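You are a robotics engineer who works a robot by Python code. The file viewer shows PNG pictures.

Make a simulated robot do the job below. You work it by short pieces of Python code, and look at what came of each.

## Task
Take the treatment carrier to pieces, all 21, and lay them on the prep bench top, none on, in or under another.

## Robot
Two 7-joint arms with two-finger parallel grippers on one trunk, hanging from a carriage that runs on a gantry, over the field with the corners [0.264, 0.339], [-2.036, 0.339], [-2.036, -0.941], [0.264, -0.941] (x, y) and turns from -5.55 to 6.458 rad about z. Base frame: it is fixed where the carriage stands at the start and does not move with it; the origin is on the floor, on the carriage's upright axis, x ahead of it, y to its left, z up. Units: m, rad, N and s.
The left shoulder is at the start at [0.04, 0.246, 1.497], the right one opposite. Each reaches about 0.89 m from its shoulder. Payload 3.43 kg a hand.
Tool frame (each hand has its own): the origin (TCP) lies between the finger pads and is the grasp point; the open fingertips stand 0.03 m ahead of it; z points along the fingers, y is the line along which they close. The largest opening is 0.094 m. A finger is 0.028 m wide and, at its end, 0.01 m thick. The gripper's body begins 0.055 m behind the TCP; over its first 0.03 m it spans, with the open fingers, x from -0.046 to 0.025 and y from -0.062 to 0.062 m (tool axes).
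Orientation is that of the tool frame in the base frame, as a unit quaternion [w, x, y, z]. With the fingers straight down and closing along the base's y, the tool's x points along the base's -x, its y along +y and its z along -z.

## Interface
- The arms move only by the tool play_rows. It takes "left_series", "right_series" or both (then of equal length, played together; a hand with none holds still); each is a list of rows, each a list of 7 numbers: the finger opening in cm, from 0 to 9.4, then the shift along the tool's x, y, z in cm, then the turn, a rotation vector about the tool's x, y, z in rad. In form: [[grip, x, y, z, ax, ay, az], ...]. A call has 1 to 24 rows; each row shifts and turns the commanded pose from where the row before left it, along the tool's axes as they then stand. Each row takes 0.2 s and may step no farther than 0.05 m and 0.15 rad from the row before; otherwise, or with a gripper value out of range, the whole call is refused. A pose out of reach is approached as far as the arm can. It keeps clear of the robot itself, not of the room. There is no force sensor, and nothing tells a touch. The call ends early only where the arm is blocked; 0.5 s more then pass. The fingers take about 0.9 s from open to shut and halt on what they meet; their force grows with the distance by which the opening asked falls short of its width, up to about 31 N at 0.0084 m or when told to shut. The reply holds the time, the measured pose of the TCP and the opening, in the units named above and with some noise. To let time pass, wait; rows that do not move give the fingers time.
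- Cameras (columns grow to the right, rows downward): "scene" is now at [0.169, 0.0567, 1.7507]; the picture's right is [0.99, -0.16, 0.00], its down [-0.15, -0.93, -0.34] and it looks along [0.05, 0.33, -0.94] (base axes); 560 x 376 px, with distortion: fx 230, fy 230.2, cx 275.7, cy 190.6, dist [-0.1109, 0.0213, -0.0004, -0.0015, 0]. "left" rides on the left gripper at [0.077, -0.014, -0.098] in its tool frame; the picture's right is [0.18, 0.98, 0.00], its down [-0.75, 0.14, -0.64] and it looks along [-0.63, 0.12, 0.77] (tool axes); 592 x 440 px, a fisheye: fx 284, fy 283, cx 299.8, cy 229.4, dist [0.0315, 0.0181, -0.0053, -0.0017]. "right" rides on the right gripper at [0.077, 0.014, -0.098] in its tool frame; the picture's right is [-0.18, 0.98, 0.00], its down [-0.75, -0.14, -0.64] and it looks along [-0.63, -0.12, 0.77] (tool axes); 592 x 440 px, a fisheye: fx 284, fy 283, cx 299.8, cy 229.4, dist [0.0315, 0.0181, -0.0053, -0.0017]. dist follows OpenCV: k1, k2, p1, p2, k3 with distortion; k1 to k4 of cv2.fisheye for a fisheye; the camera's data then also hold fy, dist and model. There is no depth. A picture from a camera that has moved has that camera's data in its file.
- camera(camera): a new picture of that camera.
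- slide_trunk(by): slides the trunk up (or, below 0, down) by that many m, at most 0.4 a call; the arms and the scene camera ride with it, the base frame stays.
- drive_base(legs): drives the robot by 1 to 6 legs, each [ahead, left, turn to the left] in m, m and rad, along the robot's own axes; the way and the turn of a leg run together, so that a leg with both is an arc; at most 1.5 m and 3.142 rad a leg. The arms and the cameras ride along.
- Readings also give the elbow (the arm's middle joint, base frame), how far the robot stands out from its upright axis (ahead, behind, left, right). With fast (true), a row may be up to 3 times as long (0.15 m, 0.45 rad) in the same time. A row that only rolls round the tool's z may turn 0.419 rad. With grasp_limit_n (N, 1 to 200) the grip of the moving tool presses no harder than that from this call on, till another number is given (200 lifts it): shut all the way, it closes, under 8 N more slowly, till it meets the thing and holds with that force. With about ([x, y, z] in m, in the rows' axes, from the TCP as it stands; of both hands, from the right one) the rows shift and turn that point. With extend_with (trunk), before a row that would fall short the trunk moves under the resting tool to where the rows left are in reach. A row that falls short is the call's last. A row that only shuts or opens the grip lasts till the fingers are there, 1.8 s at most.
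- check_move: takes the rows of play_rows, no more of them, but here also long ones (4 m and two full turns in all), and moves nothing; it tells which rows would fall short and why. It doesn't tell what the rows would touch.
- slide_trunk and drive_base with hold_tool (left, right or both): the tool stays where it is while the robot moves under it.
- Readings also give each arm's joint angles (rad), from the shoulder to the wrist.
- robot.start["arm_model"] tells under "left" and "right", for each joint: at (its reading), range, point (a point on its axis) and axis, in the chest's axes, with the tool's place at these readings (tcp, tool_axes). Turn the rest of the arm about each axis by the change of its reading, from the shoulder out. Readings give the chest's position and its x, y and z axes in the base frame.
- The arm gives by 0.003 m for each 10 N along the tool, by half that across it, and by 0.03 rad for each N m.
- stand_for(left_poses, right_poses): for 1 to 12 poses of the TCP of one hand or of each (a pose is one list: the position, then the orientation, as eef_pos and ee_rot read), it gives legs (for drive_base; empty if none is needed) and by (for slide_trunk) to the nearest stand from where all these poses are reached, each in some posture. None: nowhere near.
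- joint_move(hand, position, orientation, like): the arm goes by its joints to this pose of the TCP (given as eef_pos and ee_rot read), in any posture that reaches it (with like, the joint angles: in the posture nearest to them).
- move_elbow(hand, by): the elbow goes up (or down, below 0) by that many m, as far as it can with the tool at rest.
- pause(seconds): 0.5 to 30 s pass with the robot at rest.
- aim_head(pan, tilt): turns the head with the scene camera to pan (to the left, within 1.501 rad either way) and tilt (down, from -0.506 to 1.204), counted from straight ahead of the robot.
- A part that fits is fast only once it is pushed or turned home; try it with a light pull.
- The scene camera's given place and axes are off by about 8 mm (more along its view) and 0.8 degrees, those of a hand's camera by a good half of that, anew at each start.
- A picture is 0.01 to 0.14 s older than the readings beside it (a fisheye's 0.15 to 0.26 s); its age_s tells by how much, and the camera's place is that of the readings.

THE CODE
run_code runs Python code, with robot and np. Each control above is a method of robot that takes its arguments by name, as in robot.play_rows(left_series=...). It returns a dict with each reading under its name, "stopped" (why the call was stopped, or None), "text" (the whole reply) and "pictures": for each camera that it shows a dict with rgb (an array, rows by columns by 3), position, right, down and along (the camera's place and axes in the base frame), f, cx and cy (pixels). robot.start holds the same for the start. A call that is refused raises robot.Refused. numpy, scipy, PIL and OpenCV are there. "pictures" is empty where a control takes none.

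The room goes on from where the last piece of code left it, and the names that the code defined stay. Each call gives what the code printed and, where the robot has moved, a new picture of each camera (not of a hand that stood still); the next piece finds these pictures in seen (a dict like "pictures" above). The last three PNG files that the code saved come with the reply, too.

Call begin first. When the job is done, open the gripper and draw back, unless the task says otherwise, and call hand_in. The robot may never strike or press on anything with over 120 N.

Request:
begin()

```text
The code runs in /workdir/runs/start0.
time: 0.0
left_eef_pos: [0.5299, 0.246, 1.1416]
left_ee_rot: [0.0, 0.0, 1.0, 0.0]
left_opening: 0.0939
left_joint angles: [1.381, 0.674, -1.546, 1.466, -1.459, -0.138, 2.353]
left_elbow: [0.3186, 0.4333, 1.441]
right_eef_pos: [0.4627, 0.0186, 1.2831]
right_ee_rot: [0.0, 0.0, 1.0, -0.001]
right_opening: 0.094
right_joint angles: [2.204, -0.023, -2.22, 1.681, -0.846, 0.562, -3.011]
right_elbow: [0.3274, -0.2137, 1.6795]
trunk travel left (down, up): [-0.65, 0.131]
robot x, y, heading: [0.0011, 0.0006, 0.003]
stands out: [0.597, 0.094, 0.505, 0.315]
chest position: [0.0003, -0.0004, 1.4968]
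chest axes: [[1.0, 0.0, 0.0], [0.0, 1.0, 0.0], [0.0, 0.0, 1.0]]
head pan, tilt: [1.414, 1.227]
at 0 s; pictures: scene, right, left
```

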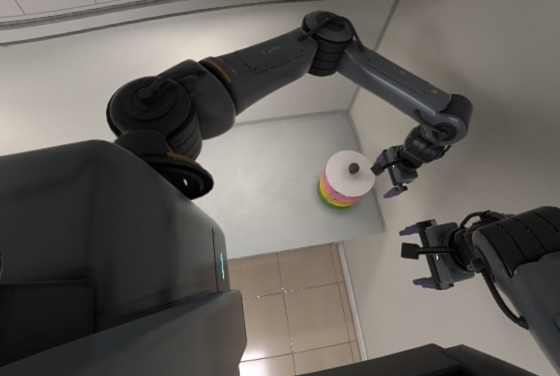

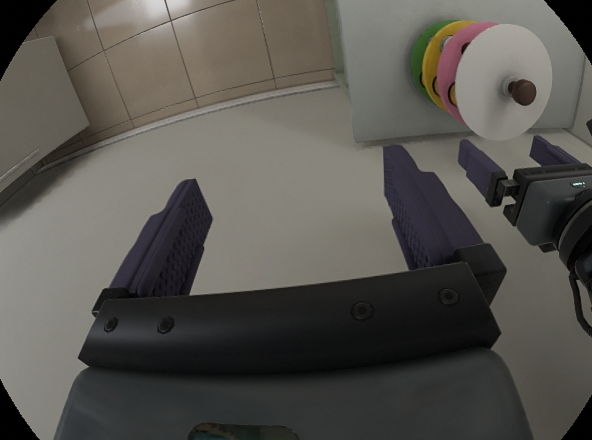

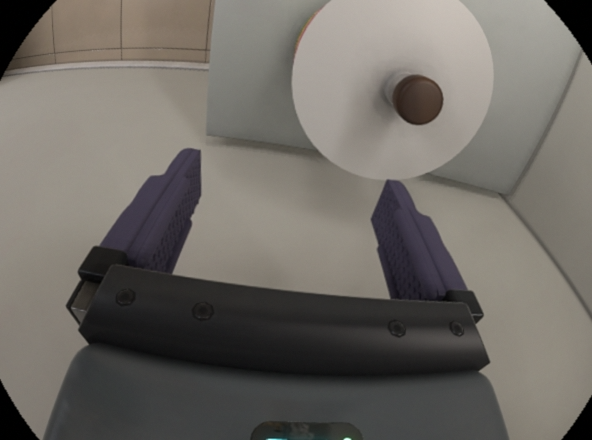

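```python
import numpy as np, cv2, json
from PIL import Image
s=robot.start
for k,v in s.items():
    if k=='pictures':
        for c,p in v.items():
            print(c,{kk:(vv if kk!='rgb' else vv.shape) for kk,vv in p.items()})
    else: print(k,v)
for c in ['scene','right','left']:
    im=s['pictures'][c]['rgb']
    Image.fromarray(im).resize((im.shape[1]*2,im.shape[0]*2),Image.LANCZOS).save(f'{c}0.png')
```

```text
stopped None
text time: 0.0
left_eef_pos: [0.5299, 0.246, 1.1416]
left_ee_rot: [0.0, 0.0, 1.0, 0.0]
left_opening: 0.0939
left_joint angles: [1.381, 0.674, -1.546, 1.466, -1.459, -0.138, 2.353]
left_elbow: [0.3186, 0.4333, 1.441]
right_eef_pos: [0.4627, 0.0186, 1.2831]
right_ee_rot: [0.0, 0.0, 1.0, -0.001]
right_opening: 0.094
right_joint angles: [2.204, -0.023, -2.22, 1.681, -0.846, 0.562, -3.011]
right_elbow: [0.3274, -0.2137, 1.6795]
trunk travel left (down, up): [-0.65, 0.131]
robot x, y, heading: [0.0011, 0.0006, 0.003]
stands out: [0.597, 0.094, 0.505, 0.315]
chest position: [0.0003, -0.0004, 1.4968]
chest axes: [[1.0, 0.0, 0.0], [0.0, 1.0, 0.0], [0.0, 0.0, 1.0]]
head pan, tilt: [1.414, 1.227]
time 0.0
left_eef_pos [0.5299, 0.246, 1.1416]
left_ee_rot [0.0, 0.0, 1.0, 0.0]
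left_opening 0.0939
left_joint angles [1.381, 0.674, -1.546, 1.466, -1.459, -0.138, 2.353]
left_elbow [0.3186, 0.4333, 1.441]
right_eef_pos [0.4627, 0.0186, 1.2831]
right_ee_rot [0.0, 0.0, 1.0, -0.001]
right_opening 0.094
right_joint angles [2.204, -0.023, -2.22, 1.681, -0.846, 0.562, -3.011]
right_elbow [0.3274, -0.2137, 1.6795]
trunk travel left (down, up) [-0.65, 0.131]
robot x, y, heading [0.0011, 0.0006, 0.003]
stands out [0.597, 0.094, 0.505, 0.315]
chest position [0.0003, -0.0004, 1.4968]
chest axes [[1.0, 0.0, 0.0], [0.0, 1.0, 0.0], [0.0, 0.0, 1.0]]
head pan, tilt [1.414, 1.227]
scene {'position': array([0.169 , 0.0567, 1.7507]), 'right': array([ 0.9878, -0.1558,  0.    ]), 'down': array([-0.1467, -0.9301, -0.3368]), 'along': array([ 0.0525,  0.3326, -0.9416]), 'f': 230.0, 'cx': 275.7, 'cy': 190.6, 'fy': 230.2, 'dist': array([-0.1109,  0.0213, -0.0004, -0.0015,  0.    ]), 'model': 'radial', 'age_s': 0.032, 'rgb': (376, 560, 3)}
right {'position': array([0.3856, 0.0324, 1.3805]), 'right': array([1.855e-01, 9.826e-01, 6.000e-04]), 'down': array([ 0.7529, -0.1425,  0.6427]), 'along': array([ 0.6316, -0.1187, -0.7662]), 'f': 284.0, 'cx': 299.8, 'cy': 229.4, 'fy': 283.0, 'dist': array([ 0.0315,  0.0181, -0.0053, -0.0017]), 'model': 'fisheye', 'age_s': 0.196, 'rgb': (440, 592, 3)}
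left {'position': array([0.4532, 0.2314, 1.2385]), 'right': array([-0.1845,  0.9828, -0.0015]), 'down': array([0.7531, 0.1423, 0.6424]), 'along': array([ 0.6316,  0.1174, -0.7664]), 'f': 284.0, 'cx': 299.8, 'cy': 229.4, 'fy': 283.0, 'dist': array([ 0.0315,  0.0181, -0.0053, -0.0017]), 'model': 'fisheye', 'age_s': 0.251, 'rgb': (440, 592, 3)}
arm_model {'left': {'at': [1.37986, 0.67405, -1.54619, 1.46573, -1.45997, -0.13788, 2.35305], 'range': [[-1.15192, 2.96706], [-0.40143, 2.56563], [-2.56563, 2.56563], [0.03491, 2.51327], [-1.46608, 1.46608], [-2.00713, 2.00713], [-3.00197, 3.00197]], 'point': [[0.04, 0.1732, 0.0], [0.04, 0.2462, 0.0], [0.118, 0.3096, -0.0151], [0.3192, 0.4332, -0.0532], [0.5375, 0.2538, -0.0884], [0.53, 0.2462, -0.1659], [0.53, 0.2462, -0.2209]], 'axis': [[0.0, -1.0, 0.0], [0.1898, 0.0, 0.9818], [-0.7671, -0.6241, 0.1483], [-0.1747, -0.0192, -0.9844], [-0.6982, -0.7025, 0.1376], [-0.7093, 0.7049, -0.0002], [0.0, 0.0003, 1.0]], 'slides': [False, False, False, False, False, False, False], 'tcp': [0.53, 0.2461, -0.3559], 'tool_axes': [[-1.0, 0.0, 0.0], [0.0, 1.0, -0.0003], [0.0, -0.0003, -1.0]]}, 'right': {'at': [2.204, -0.02321, -2.21971, 1.68145, -0.84701, 0.56217, -3.00999], 'range': [[-1.15192, 2.96706], [-0.40143, 2.56563], [-2.56563, 2.56563], [0.03491, 2.51327], [-1.46608, 1.46608], [-2.00713, 2.00713], [-3.00197, 3.00197]], 'point': [[0.04, -0.1732, 0.0], [0.04, -0.2462, 0.0], [0.1219, -0.2438, 0.0602], [0.3237, -0.2134, 0.1849], [0.4212, 0.0134, 0.0429], [0.4625, 0.0189, -0.0232], [0.4625, 0.0189, -0.0782]], 'axis': [[0.0, -1.0, 0.0], [0.5918, 0.0, -0.8061], [0.8059, 0.0233, 0.5916], [-0.4828, 0.6041, 0.6339], [0.8388, 0.1111, 0.533], [-0.1312, 0.9914, -0.0001], [0.0001, -0.0001, -1.0]], 'slides': [False, False, False, False, False, False, False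], 'tcp': [0.4625, 0.0189, -0.2132], 'tool_axes': [[-1.0, 0.0, -0.0001], [0.0, 1.0, -0.0001], [0.0001, -0.0001, -1.0]]}}
at 0 s; pictures: scene0.png, right0.png, left0.png
```

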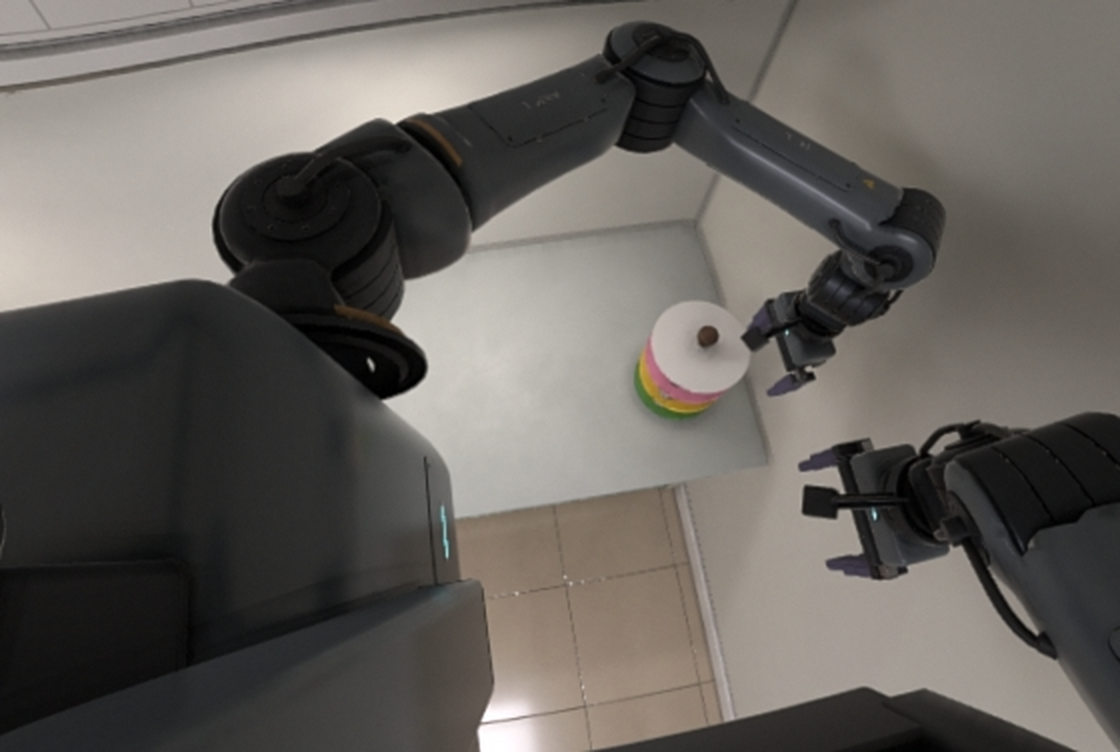

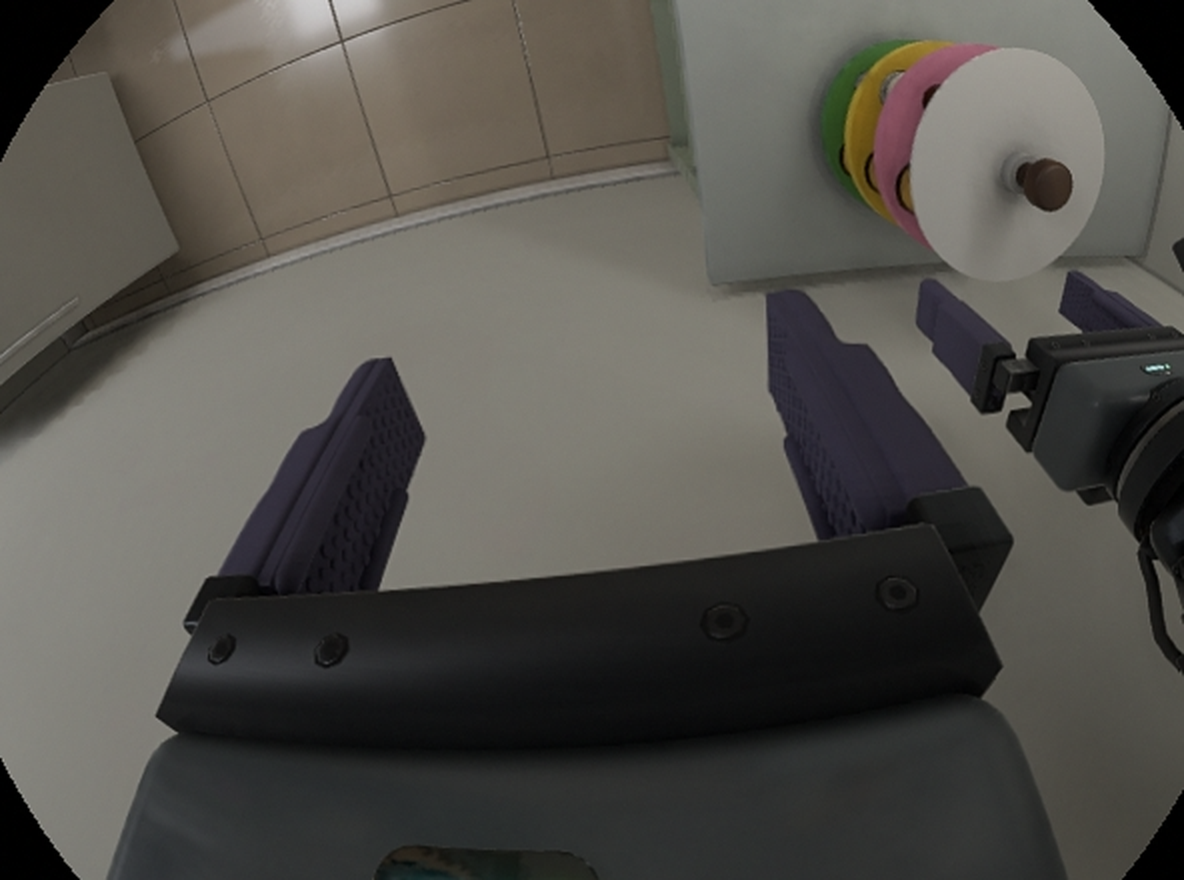

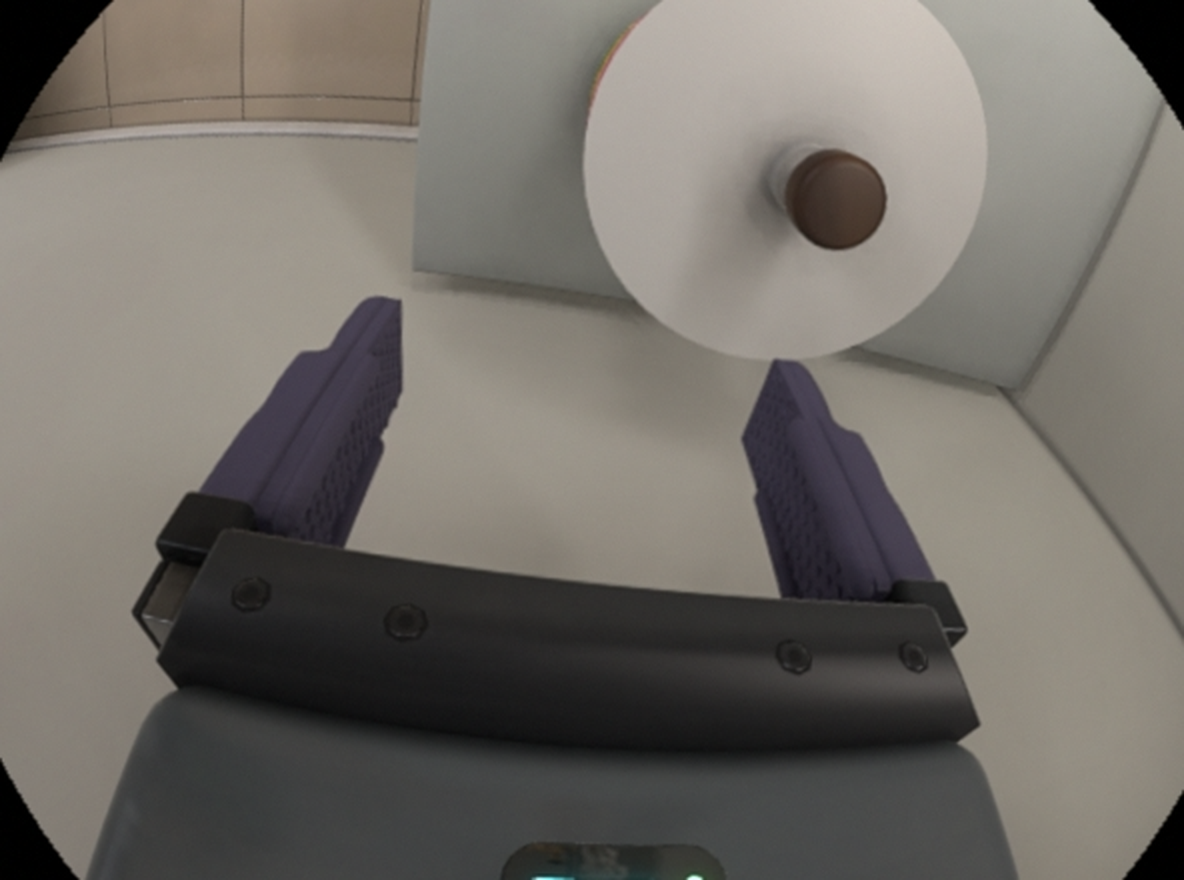

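```python
from scipy.spatial.transform import Rotation as Rot
from scipy.optimize import least_squares
np.set_printoptions(precision=4,suppress=True,linewidth=160)
def camR(p):
    R=np.stack([p['right'],p['down'],p['along']],1)
    U,S,Vt=np.linalg.svd(R); return U@Vt
def K(p): return np.array([[p['f'],0,p['cx']],[0,p['fy'],p['cy']],[0,0,1.]])
def rays(p,uv):
    uv=np.array(uv,float).reshape(-1,2)
    if p['model']=='fisheye':
        x=(uv[:,0]-p['cx'])/p['f']; y=(uv[:,1]-p['cy'])/p['fy']; td=np.hypot(x,y); k=p['dist']; th=td.copy()
        for _ in range(12):
            f=th*(1+k[0]*th**2+k[1]*th**4+k[2]*th**6+k[3]*th**8)-td
            th-=f/(1+3*k[0]*th**2+5*k[1]*th**4+7*k[2]*th**6+9*k[3]*th**8)
        s=np.sin(th)/np.maximum(td,1e-9); d=np.stack([x*s,y*s,np.cos(th)],1)
    else:
        n=cv2.undistortPointsIter(uv.reshape(-1,1,2),K(p),np.array(p['dist']),None,None,(3,100,1e-9)).reshape(-1,2)
        d=np.c_[n,np.ones(len(n))]; d/=np.linalg.norm(d,axis=1)[:,None]
    return d@camR(p).T
def proj(p,X):
    X=np.array(X,float).reshape(-1,3); c=(X-p['position'])@camR(p)
    if p['model']=='fisheye':
        r=np.hypot(c[:,0],c[:,1]); th=np.arctan2(r,c[:,2]); k=p['dist']
        td=th*(1+k[0]*th**2+k[1]*th**4+k[2]*th**6+k[3]*th**8); s=td/np.maximum(r,1e-12)
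        return np.stack([p['cx']+p['f']*c[:,0]*s,p['cy']+p['fy']*c[:,1]*s],1)
    return cv2.projectPoints(c,np.zeros(3),np.zeros(3),K(p),np.array(p['dist']))[0].reshape(-1,2)
def onz(p,uv,z):
    d=rays(p,uv); t=(z-p['position'][2])/d[:,2]; return p['position']+d*t[:,None]
def tri(obs):
    A=np.zeros((3,3));b=np.zeros(3)
    for p,uv in obs:
        d=rays(p,uv)[0]; M=np.eye(3)-np.outer(d,d); A+=M;b+=M@p['position']
    X=np.linalg.solve(A,b)
    return X,[float(np.linalg.norm(proj(p,X)[0]-uv)) for p,uv in obs]
P0=s['pictures']
print('knob',tri([(P0['scene'],(354,168)),(P0['right'],(524,92)),(P0['left'],(419,100))]))
print('front corner',tri([(P0['scene'],(384,231)),(P0['right'],(355,142)),(P0['left'],(207,135))]))
print('back corner',tri([(P0['scene'],(348,111)),(P0['right'],(572,128)),(P0['left'],(507,194))]))
def save(im,name,sc=2,box=None):
    if isinstance(im,dict): im=im['rgb']
    if box: im=im[box[1]:box[3],box[0]:box[2]]
    Image.fromarray(im).resize((int(im.shape[1]*sc),int(im.shape[0]*sc)),Image.LANCZOS).save(name)
r=robot.aim_head(pan=-1.4,tilt=0.8); print(r['text']); print(r['pictures'].keys())
a=robot.camera(camera='scene')['pictures']['scene']; save(a,'a.png',1.5)
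r=robot.aim_head(pan=0,tilt=0.3)
b=robot.camera(camera='scene')['pictures']['scene']; save(b,'b.png',1.5)
r=robot.aim_head(pan=1.5,tilt=0.6)
c=robot.camera(camera='scene')['pictures']['scene']; save(c,'c.png',1.5)
```

```text
knob (array([0.487 , 0.3397, 1.0277]), [3.7033179228805966, 1.9388918444209255, 12.93547726810453])
front corner (array([0.6282, 0.1199, 0.8332]), [4.456831000933441, 7.929739022187313, 1.0958441311945457])
back corner (array([0.6711, 0.7945, 0.7464]), [2.7414266308049013, 1.383898619599817, 6.583382534119837])
time: 2.9
left_eef_pos: [0.5299, 0.246, 1.1416]
left_ee_rot: [0.0, 0.0, 1.0, 0.0]
left_opening: 0.0939
left_joint angles: [1.381, 0.674, -1.546, 1.466, -1.459, -0.138, 2.353]
left_elbow: [0.3186, 0.4333, 1.441]
right_eef_pos: [0.4627, 0.0186, 1.2831]
right_ee_rot: [0.0, 0.0, 1.0, -0.001]
right_opening: 0.094
right_joint angles: [2.204, -0.023, -2.22, 1.681, -0.846, 0.562, -3.011]
right_elbow: [0.3274, -0.2137, 1.6795]
trunk travel left (down, up): [-0.65, 0.131]
robot x, y, heading: [0.0011, 0.0006, 0.003]
stands out: [0.597, 0.094, 0.505, 0.315]
chest position: [0.0003, -0.0004, 1.4968]
chest axes: [[1.0, 0.0, 0.0], [0.0, 1.0, 0.0], [0.0, 0.0, 1.0]]
head pan, tilt: [-1.4, 0.799]
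dict_keys([])
at 7 s; pictures: scene, a.png, b.png, c.png
```

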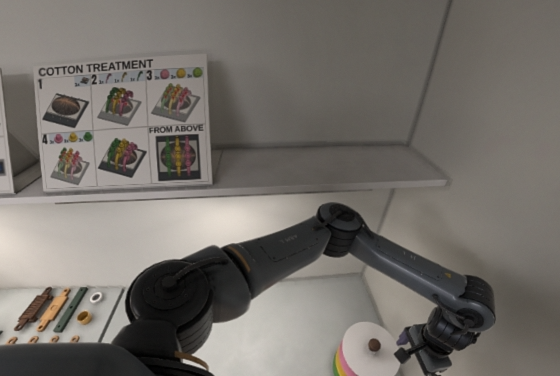

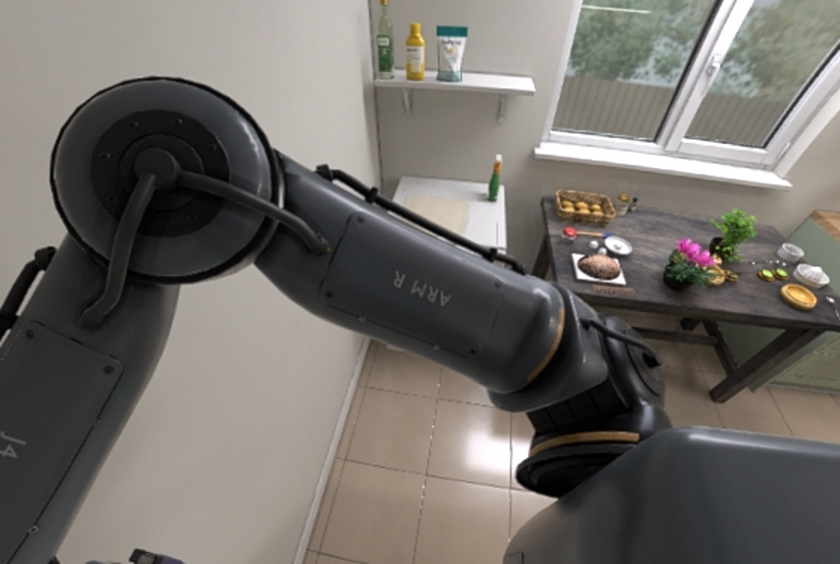

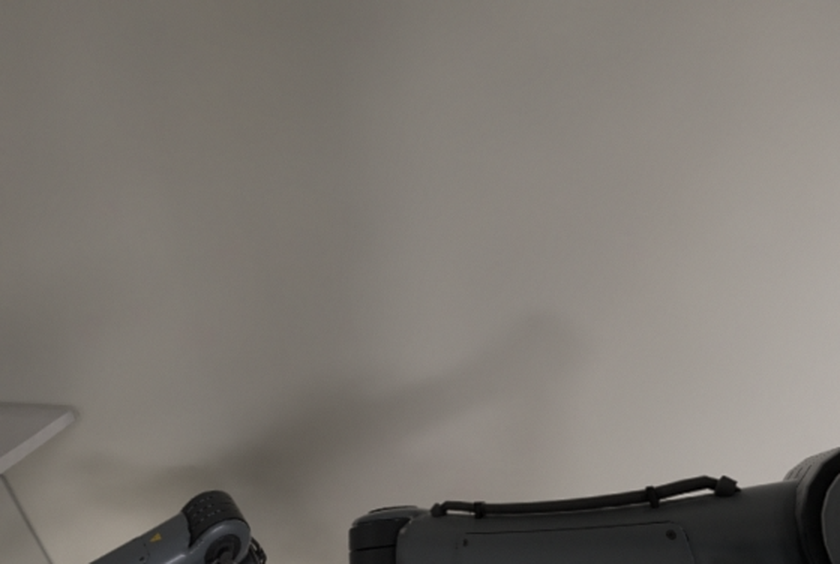

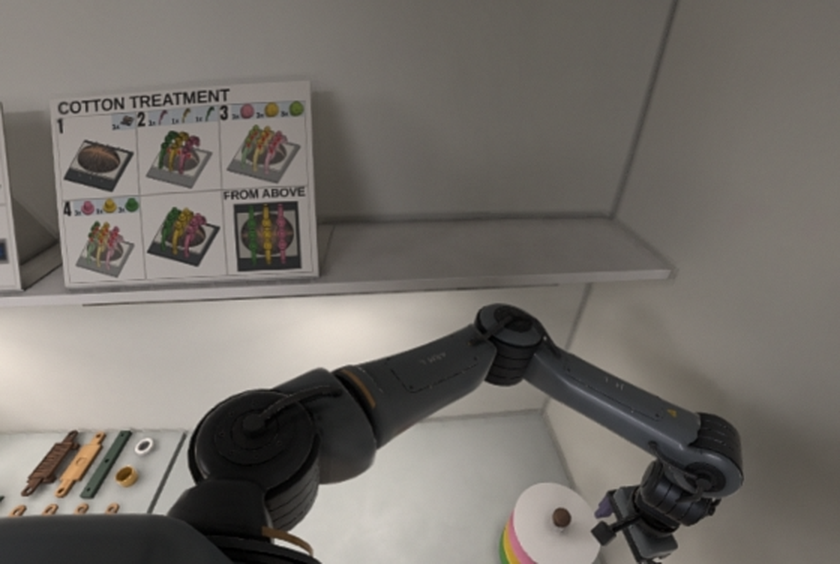

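```python
r=robot.drive_base(legs=[[0,-0.45,0],[-0.45,0,0]]); print(r['stopped'],r['robot x, y, heading'])
r=robot.drive_base(legs=[[0,0,np.pi/2]]); print(r['text'])
r=robot.aim_head(pan=0,tilt=0.55)
a=robot.camera(camera='scene')['pictures']['scene']; save(a,'a.png',2); A1=a
r=robot.aim_head(pan=0.8,tilt=0.55)
a=robot.camera(camera='scene')['pictures']['scene']; save(a,'b.png',2); A2=a
r=robot.aim_head(pan=-0.7,tilt=0.65)
a=robot.camera(camera='scene')['pictures']['scene']; save(a,'c.png',2); A3=a
```

```text
None [-0.4517, -0.4579, 0.024]
time: 16.1
left_eef_pos: [-0.7052, 0.0726, 1.1388]
left_ee_rot: [-0.001, 0.712, -0.703, 0.001]
left_opening: 0.0939
left_joint angles: [1.379, 0.675, -1.546, 1.466, -1.459, -0.138, 2.353]
left_elbow: [-0.8902, -0.1407, 1.4438]
right_eef_pos: [-0.4771, 0.0083, 1.2828]
right_ee_rot: [0.0, 0.711, -0.703, 0.0]
right_opening: 0.094
right_joint angles: [2.204, -0.024, -2.22, 1.681, -0.848, 0.562, -3.011]
right_elbow: [-0.2404, -0.1257, 1.6823]
trunk travel left (down, up): [-0.65, 0.131]
robot x, y, heading: [-0.4549, -0.4511, 1.579]
stands out: [0.597, 0.094, 0.505, 0.315]
chest position: [-0.452, -0.4545, 1.4983]
chest axes: [[-0.0119, 0.9999, -0.0001], [-0.9999, -0.0119, 0.0002], [0.0002, 0.0001, 1.0]]
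head pan, tilt: [1.497, 0.599]
at 22 s; pictures: scene, right, left, a.png, b.png, c.png
```

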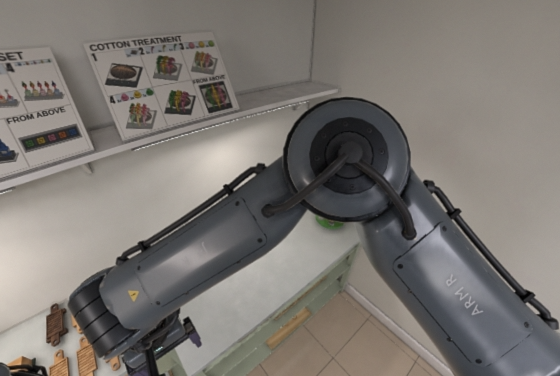

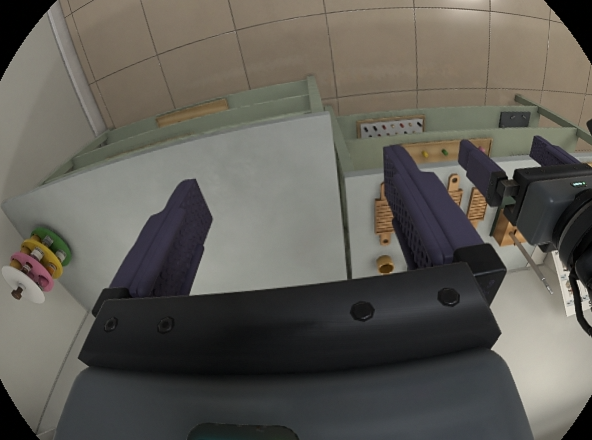

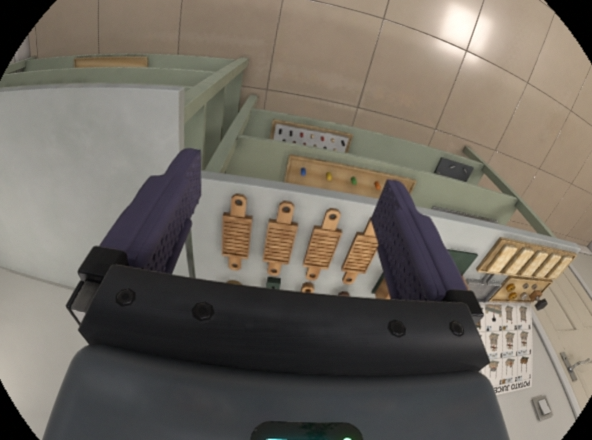

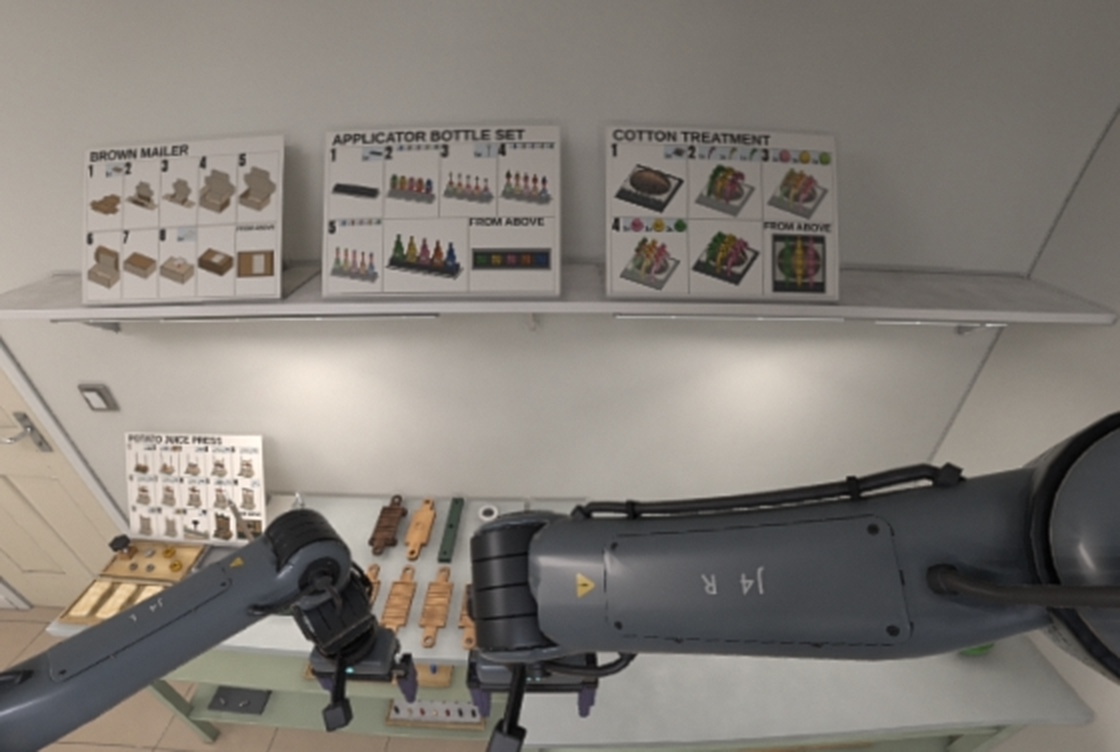

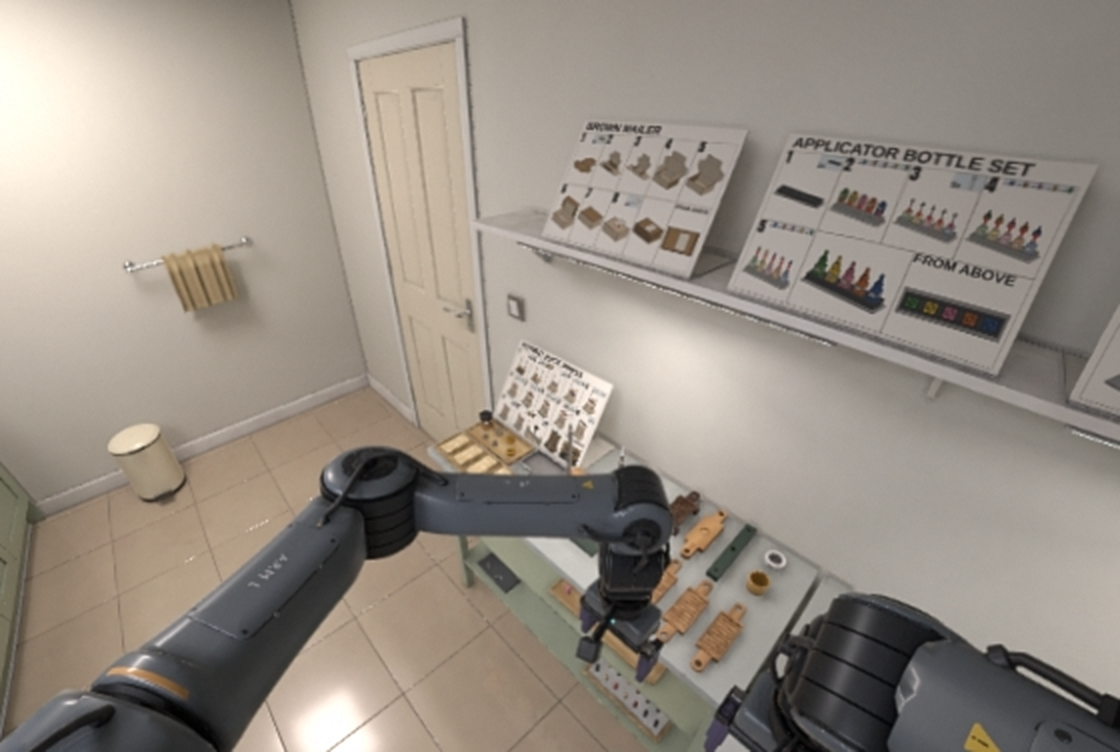

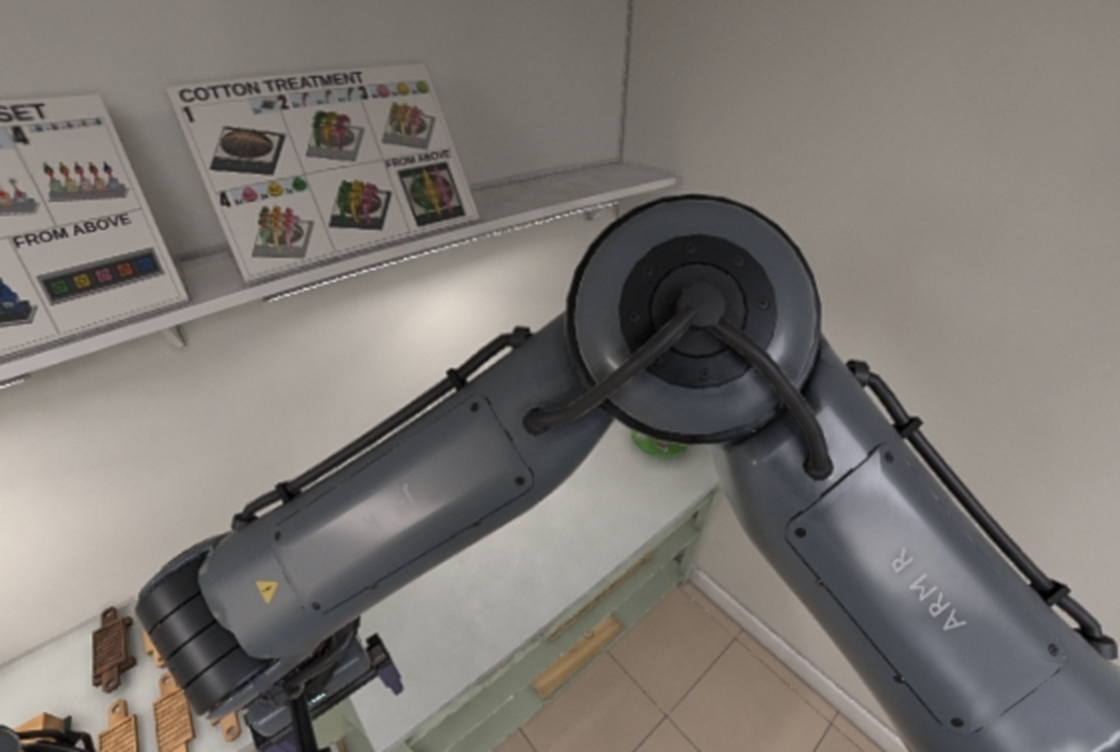

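```python
def q2R(q): return Rot.from_quat([q[1],q[2],q[3],q[0]]).as_matrix()
def R2q(R):
    q=Rot.from_matrix(R).as_quat(); return [float(q[3]),float(q[0]),float(q[1]),float(q[2])]
ST={}
def upd(r):
    for k,v in r.items():
        if k not in('pictures','text'): ST[k]=v
    return r
r=robot.camera(camera='right'); print(r.keys()); print(r['text'])
R1=r['pictures']['right']; L1=robot.camera(camera='left')['pictures']['left']
c0=c if isinstance(c,dict) else None
print('shelf front right',tri([(c0,(670/1.5,272/1.5)),(A1,(1115/2,317/2)),(A3,(680/2,178/2))]))
print('shelf back right',tri([(c0,(612/1.5,217/1.5)),(A1,(1030/2,277/2)),(A3,(622/2,163/2))]))
print('bench front right',tri([(P0['scene'],(384,231)),(P0['left'],(207,135)),(A1,(1093/2,718/2)),(R1,(2,203))]))
print('bench front left',tri([(R1,(331,112)),(L1,(181,91)),(A3,(372/2,750/2))][:2]))
print('knob',tri([(P0['scene'],(354,168)),(P0['right'],(524,92)),(P0['left'],(419,100)),(R1,(15,296))]))
print(robot.check_move(right_series=[[9.4,0,-30,0,0,0,0]]))
```

```text
dict_keys(['stopped', 'text', 'taken', 'pictures'])
taken
shelf front right (array([0.6223, 0.5143, 1.5201]), [0.9050711634618162, 3.479885208308387, 2.088442117804423])
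shelf back right (array([0.6394, 0.727 , 1.5238]), [0.6694781064301036, 1.151546554116063, 1.120371629922881])
bench front right (array([0.6401, 0.1215, 0.8065]), [4.553694543771446, 6.252271287384925, 4.968907117061305, 6.211543770842416])
bench front left (array([-0.5234,  0.1118,  0.7988]), [1.5515750036902118, 2.0587178185741792])
knob (array([0.4804, 0.322 , 1.0541]), [5.420637000483978, 4.836463457308243, 6.898588506561984, 2.70117475106636])
{'stopped': None, 'text': 'right hand would fall short: row 1 (row 1: joint 3, 7 at its end (1 is at the shoulder); short by 0.184 m and 0.0 rad; another posture of the arm reaches the last pose; with extend_with the robot looks for a place from which the rows are in reach)', 'right hand would fall short': 'row 1 (row 1: joint 3, 7 at its end (1 is at the shoulder); short by 0.184 m and 0.0 rad; another posture of the arm reaches the last pose; with extend_with the robot looks for a place from which the rows are in reach)', 'pictures': {}}
at 22 s; pictures: scene
```

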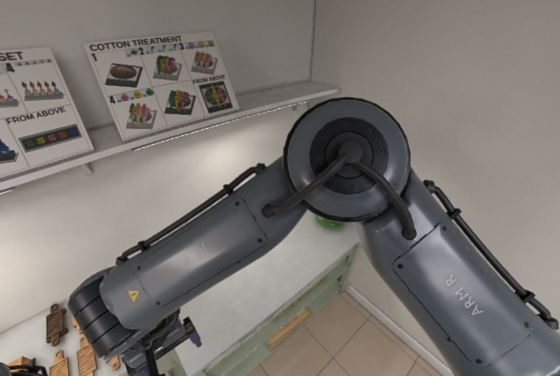

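```python
AM=robot.start['arm_model']
def rod(a,t):
    a=np.array(a,float);a=a/np.linalg.norm(a);Kk=np.array([[0,-a[2],a[1]],[a[2],0,-a[0]],[-a[1],a[0],0]])
    return np.eye(3)+np.sin(t)*Kk+(1-np.cos(t))*Kk@Kk
def chest():
    return np.array(ST['chest position']),np.array(ST['chest axes']).T
def fk(h,q,ch=None,full=False):
    m=AM[h]; R=np.eye(3); t=np.zeros(3); pts=[];axs=[]
    for i in range(7):
        p=np.array(m['point'][i]); pts.append(R@p+t); axs.append(R@np.array(m['axis'][i]))
        Ri=rod(m['axis'][i],q[i]-m['at'][i]); t=t+R@(p-Ri@p); R=R@Ri
    tcp=R@np.array(m['tcp'])+t; Rt=R@np.array(m['tool_axes']).T
    cp,cR=ch if ch is not None else chest()
    if full: return cR@tcp+cp,cR@Rt,np.array(pts)@cR.T+cp,np.array(axs)@cR.T
    return cR@tcp+cp,cR@Rt
def ik(h,p,R,q0,ch=None,it=80,mg=0.05):
    rg=np.array(AM[h]['range']); lo=rg[:,0]+mg; hi=rg[:,1]-mg; q=np.clip(np.array(q0,float),lo,hi)
    for k in range(it):
        t,Rt,pts,axs=fk(h,q,ch,True)
        e=np.r_[p-t,0.3*Rot.from_matrix(R@Rt.T).as_rotvec()]
        if np.linalg.norm(e)<1e-4: return q,True
        J=np.vstack([np.cross(axs,t-pts).T,0.3*axs.T])
        free=np.ones(7,bool)
        for _ in range(3):
            Jf=J*free; dq=Jf.T@np.linalg.solve(Jf@Jf.T+1e-4*np.eye(6),e)
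            bad=((q<=lo+1e-6)&(dq<0))|((q>=hi-1e-6)&(dq>0))
            if not bad.any(): break
            free&=~bad
        n=np.abs(dq).max()
        if n>0.3: dq*=0.3/n
        q=np.clip(q+dq,lo,hi)
    return q,False
def margin(h,q):
    rg=np.array(AM[h]['range']); return float(np.min(np.minimum(q-rg[:,0],rg[:,1]-q)))
WX=0.64; WY=0.725; ZB=0.80
def spheres(h,q,ch=None):
    t,R,pts,axs=fk(h,q,ch,True); S=[]
    for a,b,rr in [(1,3,0.07),(3,4,0.06),(4,6,0.05)]:
        for u in np.linspace(0,1,5): S.append((*(pts[a]*(1-u)+pts[b]*u),rr))
    S.append((*(t+R@[0.077,0,-0.1]),0.035))
    for yy in(-0.045,0.045): S.append((*(t+R@[-0.01,yy,-0.08]),0.035))
    return np.array(S)
def boxd(P,lo,hi): return np.linalg.norm(np.maximum(0,np.maximum(np.array(lo)-P,P-np.array(hi))),axis=1)
def clear(h,q,ch=None):
    S=spheres(h,q,ch);P=S[:,:3];rr=S[:,3]
    d={'wx':(WX-P[:,0]-rr).min(),'wy':(WY-P[:,1]-rr).min(),'shelf':(boxd(P,[-1.5,0.5,1.46],[0.7,0.8,1.9])-rr).min(),'bench':(boxd(P,[-1.7,0.11,0],[0.7,0.8,ZB])-rr).min()}
    k=min(d,key=d.get); return float(d[k]),k
def sols(h,p,R,ch=None,n=40,seed=0):
    rg=np.array(AM[h]['range']);g=np.random.default_rng(seed);out=[]
    for i in range(n):
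        q,ok=ik(h,np.array(p),R,g.uniform(rg[:,0],rg[:,1])*0.8,ch)
        if ok: out.append((margin(h,q),clear(h,q,ch),q))
    return sorted(out,key=lambda x:-x[0])
def Rz(a): return rod([0,0,1],a)
def mkch(x,y,hd,z): return np.array([x,y,z]),Rz(hd)
def Rdown(yaw,tilt=0):
    # yaw: direction in which the hand camera looks (away from tool +x); tilt>0 swings fingers toward that direction
    return Rz(yaw)@rod([0,1,0],-tilt)@np.diag([-1.,1,-1])
def rd():
    return upd(robot.pause(seconds=0.5))
r=rd()
for h in('left','right'):
    t,R=fk(h,ST[h+'_joint angles']); print(t,ST[h+'_eef_pos'],Rot.from_matrix(R@q2R(ST[h+'_ee_rot']).T).magnitude())
ch=mkch(0,0,0,0)
for h in ('right','left'):
  sg=-1 if h=='right' else 1
  for z in(-0.25,-0.35,-0.45,-0.55):
    for x,y in[(0.35,0.1),(0.45,0.1),(0.45,0.25),(0.55,0.2),(0.4,0.0)]:
        so=sols(h,[x,sg*y,z],Rdown(0),ch,n=12)
        print(h,z,x,y,(round(so[0][0],2),so[0][2].round(2),fk(h,so[0][2],ch,True)[2][3].round(2)) if so else None)
  break
```

```text
[-0.7035  0.0733  1.143 ] [-0.7045, 0.0732, 1.1409] 0.002363608547742777
[-0.476   0.008   1.2852] [-0.4762, 0.0088, 1.2835] 0.0032154345851416735
right -0.25 0.35 0.1 (0.13, array([ 2.32,  0.25, -2.35,  2.27, -0.72,  0.26, -2.87]), array([ 0.3 , -0.31,  0.21]))
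right -0.25 0.45 0.1 None
right -0.25 0.45 0.25 (0.27, array([ 2.1 ,  0.75, -2.22,  1.99, -1.17,  0.23,  2.73]), array([ 0.28, -0.46,  0.12]))
right -0.25 0.55 0.2 (0.29, array([ 1.97,  0.47, -2.16,  1.55, -1.17,  0.36,  2.61]), array([ 0.34, -0.38,  0.1 ]))
right -0.25 0.4 0.0 (0.12, array([ 2.16,  0.05, -2.17,  1.92, -0.85,  0.38, -2.89]), array([ 0.33, -0.24,  0.17]))
right -0.35 0.35 0.1 (0.05, array([ 2.12,  0.1 , -2.52,  2.17, -0.57,  0.05, -2.89]), array([ 0.34, -0.26,  0.15]))
right -0.35 0.45 0.1 (0.11, array([ 1.53,  0.44, -1.77,  1.75, -1.36, -0.08,  2.88]), array([ 0.36, -0.36, -0.02]))
right -0.35 0.45 0.25 (0.31, array([ 1.85,  0.73, -2.24,  1.9 , -1.05,  0.05,  2.69]), array([ 0.3 , -0.45,  0.06]))
right -0.35 0.55 0.2 (0.38, array([ 1.75,  0.46, -2.15,  1.46, -1.09,  0.21,  2.58]), array([ 0.35, -0.37,  0.04]))
right -0.35 0.4 0.0 (0.1, array([ 1.97, -0.04, -2.31,  1.84, -0.76,  0.21, -2.9 ]), array([ 0.36, -0.21,  0.11]))
right -0.45 0.35 0.1 (0.05, array([ 1.13,  0.49, -1.65,  1.89, -1.42, -0.46,  2.95]), array([ 0.32, -0.38, -0.14]))
right -0.45 0.45 0.1 (0.12, array([ 1.55,  0.31, -2.15,  1.62, -0.99, -0.05,  2.88]), array([ 0.37, -0.32, -0.02]))
right -0.45 0.45 0.25 (0.36, array([ 1.58,  0.68, -2.21,  1.73, -0.95, -0.08,  2.59]), array([ 0.32, -0.44, -0.02]))
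right -0.45 0.55 0.2 (0.43, array([ 1.52,  0.4 , -2.13,  1.28, -1.  ,  0.11,  2.49]), array([ 0.36, -0.35, -0.03]))
right -0.45 0.4 0.0 (0.08, array([ 0.08, -0.31, -0.24,  1.63, -0.91, -1.92,  1.16]), array([ 0.1 , -0.14, -0.32]))
right -0.55 0.35 0.1 (0.41, array([-0.13,  0.07, -0.47,  1.75,  0.13, -1.6 ,  0.34]), array([ 0.02, -0.26, -0.34]))
right -0.55 0.45 0.1 (0.36, array([ 0.12, -0.04, -0.35,  1.45,  0.04, -1.58,  0.31]), array([ 0.11, -0.22, -0.33]))
right -0.55 0.45 0.25 (0.42, array([ 0.14,  0.02,  0.18,  1.44, -0.98, -1.58,  0.81]), array([ 0.12, -0.26, -0.33]))
right -0.55 0.55 0.2 (0.46, array([ 1.19,  0.32, -1.89,  0.92, -1.01, -0.03,  2.22]), array([ 0.34, -0.33, -0.13]))
right -0.55 0.4 0.0 (0.26, array([ 1.1 ,  0.11, -1.85,  1.29, -1.13, -0.36,  2.74]), array([ 0.34, -0.25, -0.16]))
at 22 s; pictures: scene
```

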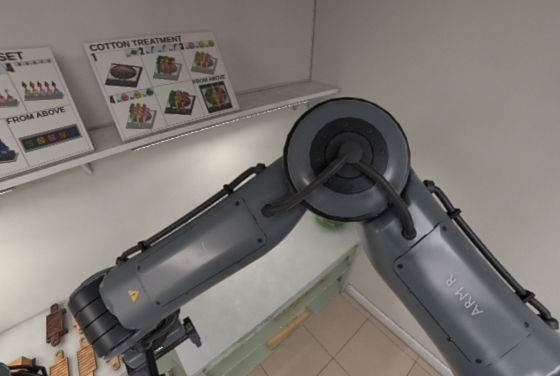

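```python
ch=mkch(0,0,0,0)
def ikbest(h,p,R,q0,ch=None,n=25):
    # slide along the null space toward larger joint margin
    rg=np.array(AM[h]['range']); q,ok=ik(h,np.array(p,float),R,q0,ch)
    if not ok: return q,False
    for k in range(n):
        t,Rt,pts,axs=fk(h,q,ch,True); J=np.vstack([np.cross(axs,t-pts).T,0.3*axs.T]); nv=np.linalg.svd(J)[2][-1]
        g=1/(q-rg[:,0]+0.05)**2-1/(rg[:,1]-q+0.05)**2
        st=np.clip(0.01*(g@nv),-0.1,0.1)
        if abs(st)<0.003: break
        q2,ok=ik(h,np.array(p,float),R,q+st*nv,ch)
        if not ok: break
        q=q2
    return q,True
QL={'right':np.array([0.12,0.05,-0.2,1.45,0.0,-1.58,0.3]),'left':np.array([0.12,0.05,-0.2,1.45,0.0,-1.58,0.3])}
so=sols('left',[0.45,0.2,-0.55],Rdown(0),ch,n=20)
for x in so[:8]: print(round(x[0],2),x[2].round(2))
for yaw in(0,-1.5,1.5):
 for z in(-0.4,-0.45,-0.5,-0.6,-0.7):
  row=[]
  for x,y in[(0.3,-0.2),(0.4,-0.4),(0.4,-0.2),(0.4,0),(0.5,-0.4),(0.5,-0.2),(0.5,0),(0.6,-0.2)]:
    q,ok=ikbest('right',[x,y,z],Rdown(yaw),QL['right'],ch)
    row.append(f"{margin('right',q):.2f}/{q[2]:.1f}" if ok else '  --- ')
  print(yaw,z,row)
```

```text
0.52 [ 1.24  0.53 -2.01  1.44 -0.93 -0.21  2.48]
0.42 [ 1.32  0.49 -2.15  1.45 -0.86 -0.15  2.55]
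0.39 [ 0.12 -0.01  0.03  1.47 -0.79 -1.59  0.76]
0.39 [ 0.06 -0.01 -0.06  1.53 -0.27 -1.59  0.33]
0.39 [ 0.1  -0.01 -0.25  1.48  0.71 -1.59 -0.47]
0.11 [ 0.64  0.52 -0.97  1.33 -1.35 -0.75  2.05]
0.05 [ 0.23 -0.13 -0.21  1.31  1.41 -1.49 -1.18]
0 -0.4 ['  --- ', '  --- ', '  --- ', '  --- ', '0.07/0.3', '  --- ', '0.11/-0.5', '0.18/-0.1']
0 -0.45 ['0.16/-0.2', '0.13/0.4', '0.13/-0.2', '0.15/-0.7', '0.20/0.3', '0.17/-0.1', '0.23/-0.5', '0.31/-0.1']
0 -0.5 ['0.31/-0.2', '0.27/0.4', '0.27/-0.2', '0.29/-0.6', '0.33/0.4', '0.31/-0.1', '0.22/-0.5', '0.37/-0.1']
0 -0.6 ['0.47/-0.2', '0.44/0.4', '0.42/-0.1', '0.32/-0.6', '0.54/0.3', '0.40/-0.1', '0.23/-0.5', '0.37/-0.1']
0 -0.7 ['0.53/-0.2', '0.57/0.3', '0.47/-0.2', '0.27/-0.7', '  --- ', '0.41/-0.2', '  --- ', '  --- ']
-1.5 -0.4 ['  --- ', '  --- ', '  --- ', '  --- ', '0.07/0.3', '  --- ', '0.11/-0.6', '0.17/-0.2']
-1.5 -0.45 ['0.15/-0.3', '0.13/0.3', '0.12/-0.3', '0.14/-0.7', '0.19/0.2', '0.16/-0.2', '0.23/-0.6', '0.31/-0.2']
-1.5 -0.5 ['0.29/-0.4', '0.26/0.2', '0.25/-0.3', '0.28/-0.8', '0.33/0.2', '0.30/-0.2', '0.20/-0.5', '0.32/-0.1']
-1.5 -0.6 ['0.40/-0.2', '0.38/0.4', '0.36/-0.2', '0.26/-0.6', '0.45/0.3', '0.32/-0.1', '0.20/-0.5', '0.33/-0.0']
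-1.5 -0.7 ['0.37/-0.1', '0.40/0.5', '0.34/-0.1', '0.24/-0.6', '  --- ', '0.31/0.0', '  --- ', '  --- ']
1.5 -0.4 ['  --- ', '  --- ', '  --- ', '  --- ', '0.07/0.3', '  --- ', '0.11/-0.5', '0.17/0.1']
1.5 -0.45 ['0.16/-0.2', '0.13/0.5', '0.13/-0.1', '0.15/-0.6', '0.19/0.5', '0.17/-0.0', '0.20/-0.4', '0.31/0.1']
1.5 -0.5 ['0.30/-0.1', '0.26/0.6', '0.26/-0.0', '0.29/-0.5', '0.33/0.5', '0.30/0.1', '0.22/-0.4', '0.43/-0.0']
1.5 -0.6 ['0.56/-0.1', '0.57/0.4', '0.51/-0.1', '0.37/-0.6', '0.65/0.1', '0.51/-0.2', '0.27/-0.6', '0.39/-0.2']
1.5 -0.7 ['0.76/-0.5', '0.78/-0.1', '0.64/-0.4', '0.32/-0.8', '  --- ', '0.46/-0.4', '  --- ', '  --- ']
at 22 s; pictures: none, as the robot has not moved
```

```python
def pose(h): return np.array(ST[h+'_eef_pos'],float),q2R(ST[h+'_ee_rot'])
def jq(h): return np.array(ST[h+'_joint angles'])
GR={'left':9.4,'right':9.4}
def mkrows(p0,R0,wps,grip,ds=0.03,da=0.12):
    rows=[];path=[]
    for p1,R1 in wps:
        p1=np.array(p1,float); rv=Rot.from_matrix(R0.T@R1).as_rotvec()
        n=int(max(1,np.ceil(max(np.linalg.norm(p1-p0)/ds,np.linalg.norm(rv)/da)-1e-6)))
        dp=(p1-p0)/n; rv=rv/n; Ri=Rot.from_rotvec(rv).as_matrix()
        for i in range(n):
            rows.append([float(grip),*[float(x) for x in R0.T@dp*100],*[float(x) for x in rv]]); R0=R0@Ri; p0=p0+dp; path.append((p0,R0))
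    return rows,path
def sim(h,path):
    q=jq(h); worst=(9,'');mm=9
    for p,R in path:
        q,ok=ik(h,p,R,q,mg=0.01)
        if not ok: return False,worst,mm
        worst=min(worst,clear(h,q)); mm=min(mm,margin(h,q))
    return True,worst,mm
class Halt(Exception): pass
LAST={}
def play(h,rows,**kw):
    for i in range(0,len(rows),24):
        r=upd(robot.play_rows(**{h+'_series':rows[i:i+24]},**kw)); LAST['r']=r
        if r['stopped']: print(r['text']); raise Halt(r['stopped'])
    return r
def go(h,p=None,R=None,ds=0.03,da=0.12,via=(),fix=True,minclear=0.01,chk=True,**kw):
    p0,R0=pose(h); p=p0 if p is None else np.array(p,float); R=R0 if R is None else R
    wps=[(v,R) if len(v)==3 else v for v in via]+[(p,R)]
    rows,path=mkrows(p0,R0,wps,GR[h],ds,da)
    if chk:
        ok,w,mm=sim(h,path)
        if not ok or w[0]<minclear: raise Halt(f'plan: reach {ok} clear {w} margin {mm}')
    r=play(h,rows,**kw)
    if fix:
        p1,R1=pose(h)
        if np.linalg.norm(p1-p)>0.0012 or Rot.from_matrix(R1.T@R).magnitude()>0.008:
            if np.linalg.norm(p1-p)>0.015: print(r['text']); raise Halt('far off %s'%(p1-p))
            r=play(h,mkrows(p1,R1,[(p,R)],GR[h])[0])
    return r
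def rel(h,d,**kw):
    kw.setdefault('fix',False); return go(h,pose(h)[0]+np.array(d,float),**kw)
def grip(h,w,lim=None,n=1):
    GR[h]=w; kw={'grasp_limit_n':lim} if lim else {}
    play(h,[[w,0,0,0,0,0,0]]*n,**kw); return ST[h+'_opening']
def jmove(h,p,R,like=None):
    q,ok=ikbest(h,p,R,jq(h) if like is None else like)
    if not ok: raise Halt('no ik')
    print('jmove',h,q.round(2),clear(h,q))
    r=upd(robot.joint_move(hand=h,position=[float(x) for x in p],orientation=R2q(R),like=[float(x) for x in q]))
    if r['stopped']: print(r['text']); raise Halt(r['stopped'])
    return r
def cam(c,wait=False):
    if wait: rd()
    return robot.camera(camera=c)['pictures'][c]
def drive(x,y,hd,**kw):
    # straight translation, then turn
    x0,y0,h0=ST['robot x, y, heading']; d=Rz(-h0)@[x-x0,y-y0,0]; legs=[]
    if np.linalg.norm(d)>0.003: legs.append([float(d[0]),float(d[1]),0])
    if abs(hd-h0)>0.015: legs.append([0,0,float(hd-h0)])
    if legs:
        r=upd(robot.drive_base(legs=legs,**kw))
        if r['stopped']: print(r['text']); raise Halt(r['stopped'])
    return rd()['robot x, y, heading']
def trunk(z,**kw):
    r=upd(robot.slide_trunk(by=float(z-ST['chest position'][2]),**kw))
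    if r['stopped']: print(r['text']); raise Halt(r['stopped'])
    rd()
def show():
    for h in('left','right'): print(h,pose(h)[0],'open',ST[h+'_opening'],'q',jq(h),'clear',clear(h,jq(h)))
    print('base',ST['robot x, y, heading'],'chest z',ST['chest position'][2],'t',ST['time'])
drive(-0.45,-0.68,np.pi/2); trunk(1.6)
cp,cR=chest(); hd=ST['robot x, y, heading'][2]
jmove('left',cp+cR@[0.45,0.27,-0.48],Rdown(hd),QL['left'])
jmove('right',cp+cR@[0.45,-0.25,-0.48],Rdown(hd),QL['right'])
upd(robot.aim_head(pan=-0.3,tilt=0.8))
show()
```

```text
jmove left [ 0.06  0.01  0.05  1.73  0.03 -1.79 -0.08] (0.4877804545063563, 'bench')
Traceback (most recent call last):
  File "code7", line 75, in <module>
    jmove('left',cp+cR@[0.45,0.27,-0.48],Rdown(hd),QL['left'])
    ~~~~~^^^^^^^^^^^^^^^^^^^^^^^^^^^^^^^^^^^^^^^^^^^^^^^^^^^^^
  File "code7", line 51, in jmove
    r=upd(robot.joint_move(hand=h,position=[float(x) for x in p],orientation=R2q(R),like=[float(x) for x in q]))
          ~~~~~~~~~~~~~~~~^^^^^^^^^^^^^^^^^^^^^^^^^^^^^^^^^^^^^^^^^^^^^^^^^^^^^^^^^^^^^^^^^^^^^^^^^^^^^^^^^^^^^
Refused: it found no way there; nothing moved
at 27 s; pictures: scene, right, left
```

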